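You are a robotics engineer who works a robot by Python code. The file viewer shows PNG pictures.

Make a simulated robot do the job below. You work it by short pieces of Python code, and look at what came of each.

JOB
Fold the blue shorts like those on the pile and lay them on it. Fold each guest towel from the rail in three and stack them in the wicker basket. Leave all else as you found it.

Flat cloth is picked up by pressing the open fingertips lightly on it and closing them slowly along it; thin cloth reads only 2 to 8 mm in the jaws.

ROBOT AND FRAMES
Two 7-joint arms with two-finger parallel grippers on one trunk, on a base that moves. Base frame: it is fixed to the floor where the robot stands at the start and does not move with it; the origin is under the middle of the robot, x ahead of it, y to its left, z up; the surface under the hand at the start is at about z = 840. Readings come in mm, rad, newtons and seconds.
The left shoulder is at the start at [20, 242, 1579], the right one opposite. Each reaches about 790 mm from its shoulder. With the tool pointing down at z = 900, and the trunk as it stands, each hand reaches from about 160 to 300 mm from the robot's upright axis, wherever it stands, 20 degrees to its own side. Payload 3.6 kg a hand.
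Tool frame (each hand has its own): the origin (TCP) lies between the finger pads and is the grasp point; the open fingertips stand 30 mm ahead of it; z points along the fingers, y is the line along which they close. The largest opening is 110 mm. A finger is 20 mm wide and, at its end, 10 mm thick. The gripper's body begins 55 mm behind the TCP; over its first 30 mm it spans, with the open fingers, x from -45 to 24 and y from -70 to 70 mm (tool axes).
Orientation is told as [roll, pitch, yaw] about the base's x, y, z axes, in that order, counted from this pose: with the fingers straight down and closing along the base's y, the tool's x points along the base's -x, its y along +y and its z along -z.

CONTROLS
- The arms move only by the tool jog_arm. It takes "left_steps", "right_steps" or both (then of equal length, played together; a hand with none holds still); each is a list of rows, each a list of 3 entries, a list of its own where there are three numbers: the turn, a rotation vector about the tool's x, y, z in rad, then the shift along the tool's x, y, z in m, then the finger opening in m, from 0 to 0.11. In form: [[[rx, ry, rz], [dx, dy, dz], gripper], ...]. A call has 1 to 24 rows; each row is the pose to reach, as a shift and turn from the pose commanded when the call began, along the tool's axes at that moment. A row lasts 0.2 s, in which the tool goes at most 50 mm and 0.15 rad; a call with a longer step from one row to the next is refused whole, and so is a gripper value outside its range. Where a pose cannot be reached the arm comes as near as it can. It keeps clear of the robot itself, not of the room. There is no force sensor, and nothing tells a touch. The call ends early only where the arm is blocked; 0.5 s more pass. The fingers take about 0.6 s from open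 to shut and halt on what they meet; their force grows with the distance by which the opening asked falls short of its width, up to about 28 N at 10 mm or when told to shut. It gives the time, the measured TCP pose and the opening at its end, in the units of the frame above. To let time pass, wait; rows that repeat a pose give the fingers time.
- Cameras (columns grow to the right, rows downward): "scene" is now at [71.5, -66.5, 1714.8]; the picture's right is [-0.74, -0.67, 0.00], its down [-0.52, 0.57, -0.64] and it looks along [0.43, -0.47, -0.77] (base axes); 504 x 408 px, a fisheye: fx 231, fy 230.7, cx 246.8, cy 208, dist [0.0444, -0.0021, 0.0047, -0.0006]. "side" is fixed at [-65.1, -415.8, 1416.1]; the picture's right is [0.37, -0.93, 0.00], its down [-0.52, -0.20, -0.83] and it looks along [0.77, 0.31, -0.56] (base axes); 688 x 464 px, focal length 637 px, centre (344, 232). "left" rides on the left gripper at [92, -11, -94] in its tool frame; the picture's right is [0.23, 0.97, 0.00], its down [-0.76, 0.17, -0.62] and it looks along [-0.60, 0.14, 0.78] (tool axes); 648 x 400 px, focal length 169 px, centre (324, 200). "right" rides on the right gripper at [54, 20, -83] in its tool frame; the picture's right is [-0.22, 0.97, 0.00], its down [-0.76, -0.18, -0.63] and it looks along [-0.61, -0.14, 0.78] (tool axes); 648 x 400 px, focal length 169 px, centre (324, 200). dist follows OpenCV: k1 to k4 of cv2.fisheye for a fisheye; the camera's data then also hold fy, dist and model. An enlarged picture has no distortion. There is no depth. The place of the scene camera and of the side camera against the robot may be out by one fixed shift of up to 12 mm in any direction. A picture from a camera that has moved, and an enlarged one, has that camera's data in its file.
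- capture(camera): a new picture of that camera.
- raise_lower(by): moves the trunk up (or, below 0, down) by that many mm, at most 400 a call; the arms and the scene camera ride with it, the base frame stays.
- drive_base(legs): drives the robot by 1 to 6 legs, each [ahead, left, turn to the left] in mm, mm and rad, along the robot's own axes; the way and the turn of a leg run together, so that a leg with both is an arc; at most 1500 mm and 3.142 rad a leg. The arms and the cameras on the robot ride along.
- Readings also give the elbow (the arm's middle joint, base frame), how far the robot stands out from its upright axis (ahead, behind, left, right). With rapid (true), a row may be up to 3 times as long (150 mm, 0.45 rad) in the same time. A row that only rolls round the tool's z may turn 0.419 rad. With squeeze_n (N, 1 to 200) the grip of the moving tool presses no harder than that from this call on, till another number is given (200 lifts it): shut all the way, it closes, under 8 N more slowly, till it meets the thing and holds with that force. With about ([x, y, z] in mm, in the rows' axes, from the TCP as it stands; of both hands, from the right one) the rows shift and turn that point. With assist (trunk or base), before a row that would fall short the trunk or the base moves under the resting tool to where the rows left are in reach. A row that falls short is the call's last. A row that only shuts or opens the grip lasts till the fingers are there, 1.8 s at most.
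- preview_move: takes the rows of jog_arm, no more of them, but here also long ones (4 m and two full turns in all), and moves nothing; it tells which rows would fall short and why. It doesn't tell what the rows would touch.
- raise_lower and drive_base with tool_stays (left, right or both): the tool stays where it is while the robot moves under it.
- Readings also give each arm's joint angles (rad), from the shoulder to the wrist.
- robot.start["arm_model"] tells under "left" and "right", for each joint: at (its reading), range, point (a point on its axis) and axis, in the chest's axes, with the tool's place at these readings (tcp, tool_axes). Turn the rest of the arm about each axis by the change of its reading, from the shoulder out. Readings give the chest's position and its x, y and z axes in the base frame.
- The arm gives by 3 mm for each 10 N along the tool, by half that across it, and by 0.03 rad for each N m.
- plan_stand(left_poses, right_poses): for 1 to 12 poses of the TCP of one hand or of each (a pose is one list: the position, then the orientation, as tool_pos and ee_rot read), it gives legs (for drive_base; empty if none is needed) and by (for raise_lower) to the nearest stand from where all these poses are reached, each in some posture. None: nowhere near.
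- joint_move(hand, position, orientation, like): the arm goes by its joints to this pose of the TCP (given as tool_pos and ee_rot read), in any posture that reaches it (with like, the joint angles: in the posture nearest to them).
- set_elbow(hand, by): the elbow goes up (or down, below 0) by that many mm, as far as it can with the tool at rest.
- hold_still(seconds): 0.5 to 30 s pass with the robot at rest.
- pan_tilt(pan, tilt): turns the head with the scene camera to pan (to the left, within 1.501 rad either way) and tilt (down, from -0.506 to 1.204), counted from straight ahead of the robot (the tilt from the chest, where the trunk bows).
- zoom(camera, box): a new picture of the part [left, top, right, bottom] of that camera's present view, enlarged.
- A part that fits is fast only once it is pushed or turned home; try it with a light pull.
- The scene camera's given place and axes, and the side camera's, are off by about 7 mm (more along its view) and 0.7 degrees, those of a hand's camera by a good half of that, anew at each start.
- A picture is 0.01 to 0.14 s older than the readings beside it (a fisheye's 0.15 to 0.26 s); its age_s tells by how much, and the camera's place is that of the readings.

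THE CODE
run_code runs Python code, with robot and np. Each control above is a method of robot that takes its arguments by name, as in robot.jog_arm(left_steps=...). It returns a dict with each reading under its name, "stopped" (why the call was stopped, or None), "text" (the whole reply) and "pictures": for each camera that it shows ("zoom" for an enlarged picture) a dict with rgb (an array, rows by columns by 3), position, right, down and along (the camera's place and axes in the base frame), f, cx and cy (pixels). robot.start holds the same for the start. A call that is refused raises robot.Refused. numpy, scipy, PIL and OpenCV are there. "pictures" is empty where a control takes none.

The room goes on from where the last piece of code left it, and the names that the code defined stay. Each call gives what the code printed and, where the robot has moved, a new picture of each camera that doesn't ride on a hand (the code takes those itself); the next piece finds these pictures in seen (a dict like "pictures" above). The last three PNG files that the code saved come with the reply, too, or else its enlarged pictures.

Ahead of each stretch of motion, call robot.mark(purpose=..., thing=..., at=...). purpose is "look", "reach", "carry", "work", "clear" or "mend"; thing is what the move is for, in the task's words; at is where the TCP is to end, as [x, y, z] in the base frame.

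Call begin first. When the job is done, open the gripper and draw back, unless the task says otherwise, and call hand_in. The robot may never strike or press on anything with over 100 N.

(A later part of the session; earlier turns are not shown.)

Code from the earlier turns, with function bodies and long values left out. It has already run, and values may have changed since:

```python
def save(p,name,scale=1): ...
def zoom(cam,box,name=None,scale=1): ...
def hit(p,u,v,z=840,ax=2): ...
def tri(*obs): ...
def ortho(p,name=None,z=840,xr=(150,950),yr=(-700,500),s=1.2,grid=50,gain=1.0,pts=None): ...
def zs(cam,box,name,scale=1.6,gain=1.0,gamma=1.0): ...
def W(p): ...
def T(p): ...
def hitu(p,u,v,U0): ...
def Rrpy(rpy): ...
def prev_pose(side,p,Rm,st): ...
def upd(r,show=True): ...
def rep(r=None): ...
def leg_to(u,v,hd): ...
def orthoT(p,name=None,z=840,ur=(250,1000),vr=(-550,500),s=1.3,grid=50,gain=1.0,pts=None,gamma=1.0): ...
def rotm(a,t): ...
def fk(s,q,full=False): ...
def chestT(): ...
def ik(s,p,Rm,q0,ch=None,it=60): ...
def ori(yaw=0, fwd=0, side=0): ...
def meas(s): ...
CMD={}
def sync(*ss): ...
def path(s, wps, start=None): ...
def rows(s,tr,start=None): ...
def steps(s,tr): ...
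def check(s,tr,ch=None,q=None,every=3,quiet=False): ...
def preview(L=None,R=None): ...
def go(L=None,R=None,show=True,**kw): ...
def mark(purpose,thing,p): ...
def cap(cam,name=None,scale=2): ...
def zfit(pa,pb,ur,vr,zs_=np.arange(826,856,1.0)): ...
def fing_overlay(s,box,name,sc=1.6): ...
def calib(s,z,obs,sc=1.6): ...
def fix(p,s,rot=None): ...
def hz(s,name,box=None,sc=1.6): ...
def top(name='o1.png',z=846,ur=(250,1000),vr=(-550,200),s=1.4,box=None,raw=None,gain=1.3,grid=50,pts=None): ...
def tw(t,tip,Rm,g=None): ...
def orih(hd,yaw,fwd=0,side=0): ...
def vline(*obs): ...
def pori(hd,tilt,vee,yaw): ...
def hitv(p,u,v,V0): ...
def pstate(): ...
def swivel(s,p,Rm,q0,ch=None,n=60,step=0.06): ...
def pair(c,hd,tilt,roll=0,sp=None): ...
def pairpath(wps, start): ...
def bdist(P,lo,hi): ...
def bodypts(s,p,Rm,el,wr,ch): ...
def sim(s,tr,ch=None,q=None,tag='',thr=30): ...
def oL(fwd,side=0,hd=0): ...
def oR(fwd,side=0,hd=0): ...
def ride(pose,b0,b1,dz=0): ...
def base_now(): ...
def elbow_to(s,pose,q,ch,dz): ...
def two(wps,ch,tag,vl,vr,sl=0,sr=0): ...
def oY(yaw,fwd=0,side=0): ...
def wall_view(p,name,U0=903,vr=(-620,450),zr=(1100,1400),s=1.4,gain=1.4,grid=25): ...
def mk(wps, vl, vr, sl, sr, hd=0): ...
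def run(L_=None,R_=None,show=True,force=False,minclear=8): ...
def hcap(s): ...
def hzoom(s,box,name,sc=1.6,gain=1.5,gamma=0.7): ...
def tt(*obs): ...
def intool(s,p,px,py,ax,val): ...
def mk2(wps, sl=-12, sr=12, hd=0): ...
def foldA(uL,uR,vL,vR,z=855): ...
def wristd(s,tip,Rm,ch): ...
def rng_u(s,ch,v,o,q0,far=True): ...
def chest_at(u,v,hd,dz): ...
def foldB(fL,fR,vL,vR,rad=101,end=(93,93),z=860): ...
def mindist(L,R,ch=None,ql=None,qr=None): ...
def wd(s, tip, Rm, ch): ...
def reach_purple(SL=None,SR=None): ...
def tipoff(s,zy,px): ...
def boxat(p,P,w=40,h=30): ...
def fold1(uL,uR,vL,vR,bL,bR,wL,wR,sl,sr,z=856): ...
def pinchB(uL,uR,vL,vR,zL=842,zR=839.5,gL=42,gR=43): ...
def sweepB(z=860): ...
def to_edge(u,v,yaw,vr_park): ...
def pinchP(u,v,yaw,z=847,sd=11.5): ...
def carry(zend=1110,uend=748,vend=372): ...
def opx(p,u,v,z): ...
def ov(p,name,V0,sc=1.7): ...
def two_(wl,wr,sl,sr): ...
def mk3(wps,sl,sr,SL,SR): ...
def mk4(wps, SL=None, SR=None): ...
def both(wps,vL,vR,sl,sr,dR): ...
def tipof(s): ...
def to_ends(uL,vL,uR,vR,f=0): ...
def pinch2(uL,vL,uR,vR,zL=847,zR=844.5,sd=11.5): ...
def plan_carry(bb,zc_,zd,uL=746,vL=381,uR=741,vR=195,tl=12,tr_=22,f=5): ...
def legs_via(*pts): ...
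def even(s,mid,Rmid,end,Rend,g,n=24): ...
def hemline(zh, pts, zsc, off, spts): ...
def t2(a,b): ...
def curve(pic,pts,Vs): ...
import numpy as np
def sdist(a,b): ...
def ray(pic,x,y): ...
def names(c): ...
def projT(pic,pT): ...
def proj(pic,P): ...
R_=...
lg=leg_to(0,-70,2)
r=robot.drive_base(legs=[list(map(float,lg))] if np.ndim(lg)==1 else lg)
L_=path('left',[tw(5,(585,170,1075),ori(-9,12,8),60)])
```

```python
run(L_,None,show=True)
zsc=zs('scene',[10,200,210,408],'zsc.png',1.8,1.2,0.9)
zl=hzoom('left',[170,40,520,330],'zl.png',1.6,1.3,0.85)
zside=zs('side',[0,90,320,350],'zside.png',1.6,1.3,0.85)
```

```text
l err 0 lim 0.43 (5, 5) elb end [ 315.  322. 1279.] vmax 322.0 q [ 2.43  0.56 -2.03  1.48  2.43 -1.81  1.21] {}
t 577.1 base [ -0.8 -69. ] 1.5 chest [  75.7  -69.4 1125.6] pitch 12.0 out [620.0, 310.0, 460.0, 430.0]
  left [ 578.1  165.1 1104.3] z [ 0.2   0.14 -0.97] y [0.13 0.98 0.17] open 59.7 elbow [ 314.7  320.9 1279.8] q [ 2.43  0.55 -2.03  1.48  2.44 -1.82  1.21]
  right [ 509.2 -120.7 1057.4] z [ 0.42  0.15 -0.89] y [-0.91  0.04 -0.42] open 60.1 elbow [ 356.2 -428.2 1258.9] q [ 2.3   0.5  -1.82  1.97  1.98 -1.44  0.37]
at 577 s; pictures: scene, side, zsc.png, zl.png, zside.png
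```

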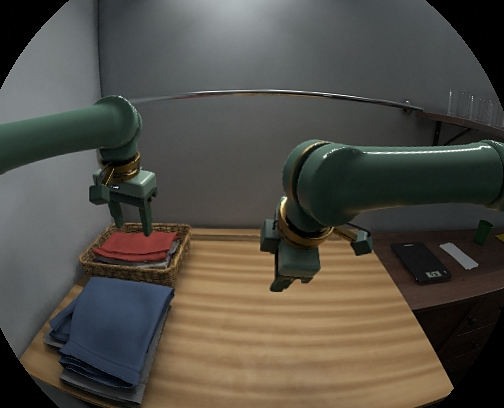

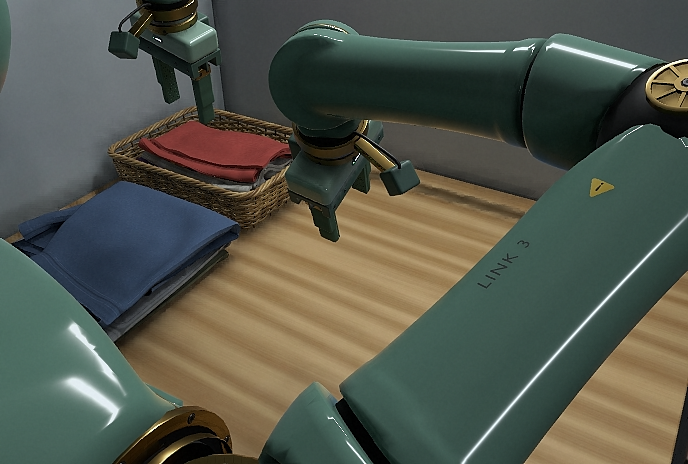

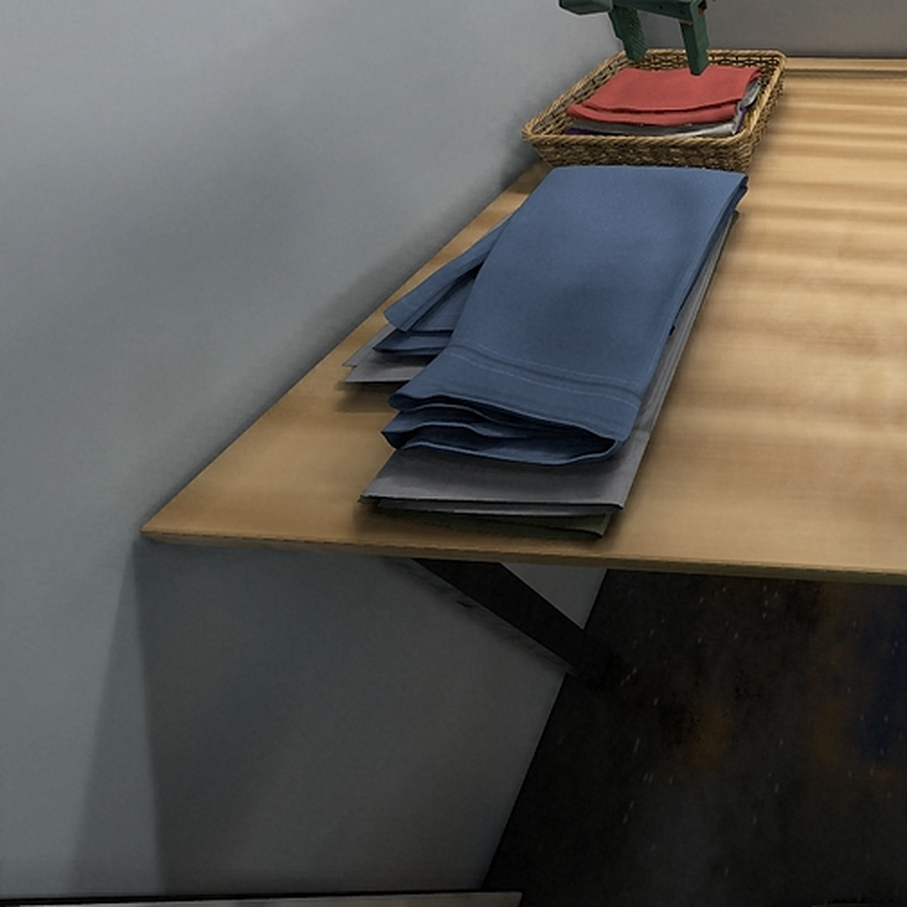

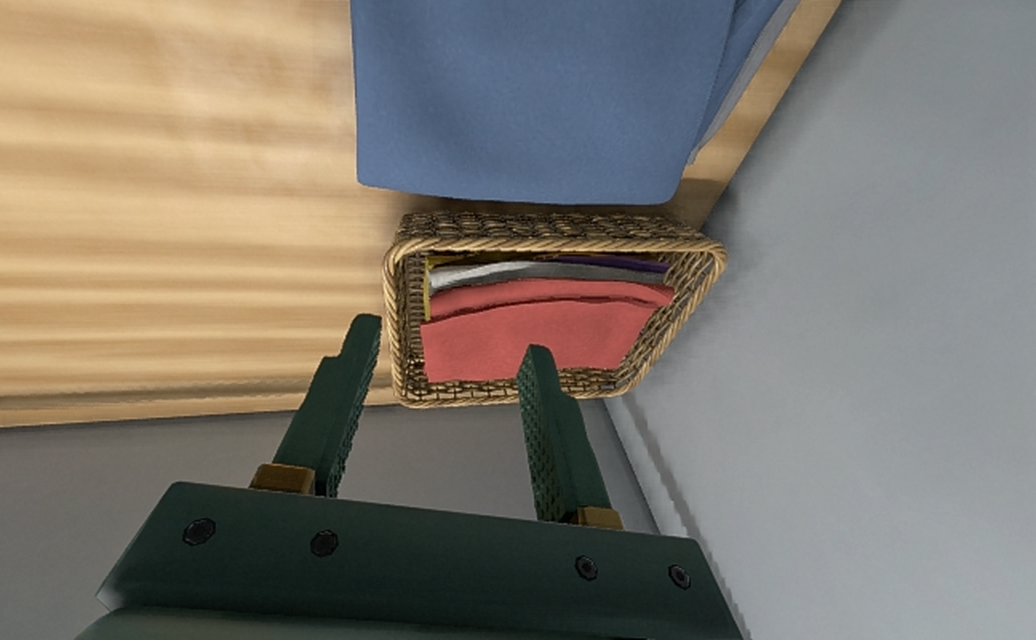

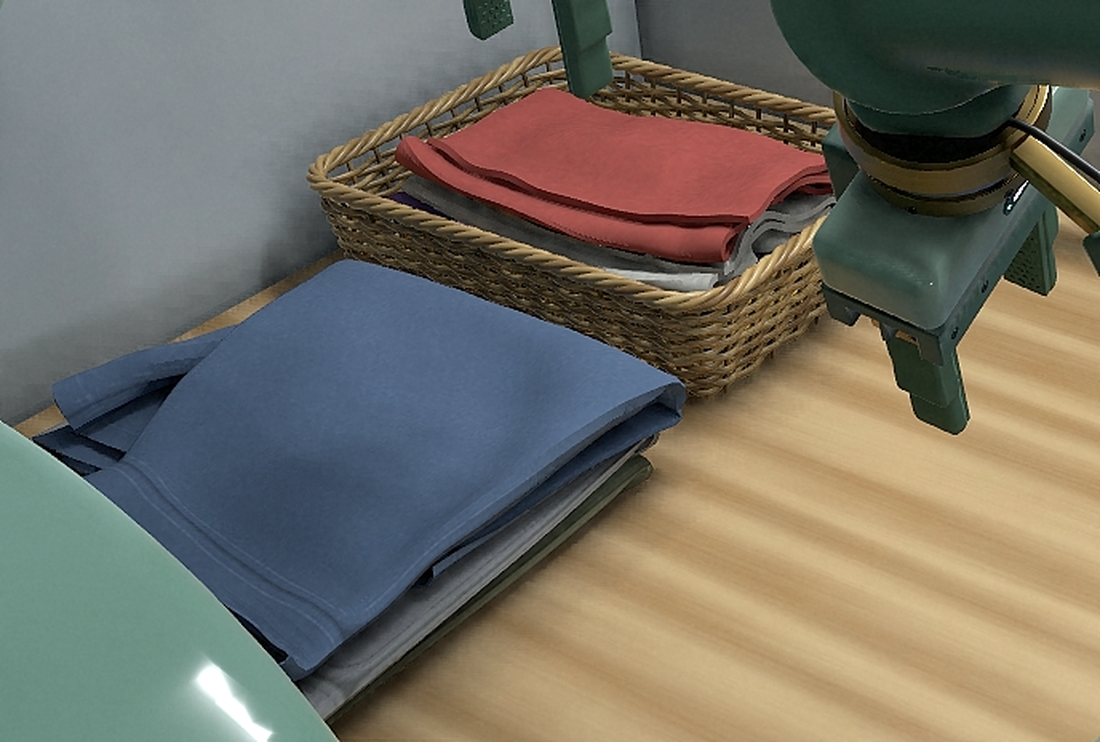

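Request:
hand_in()

```text
Handed in.
```

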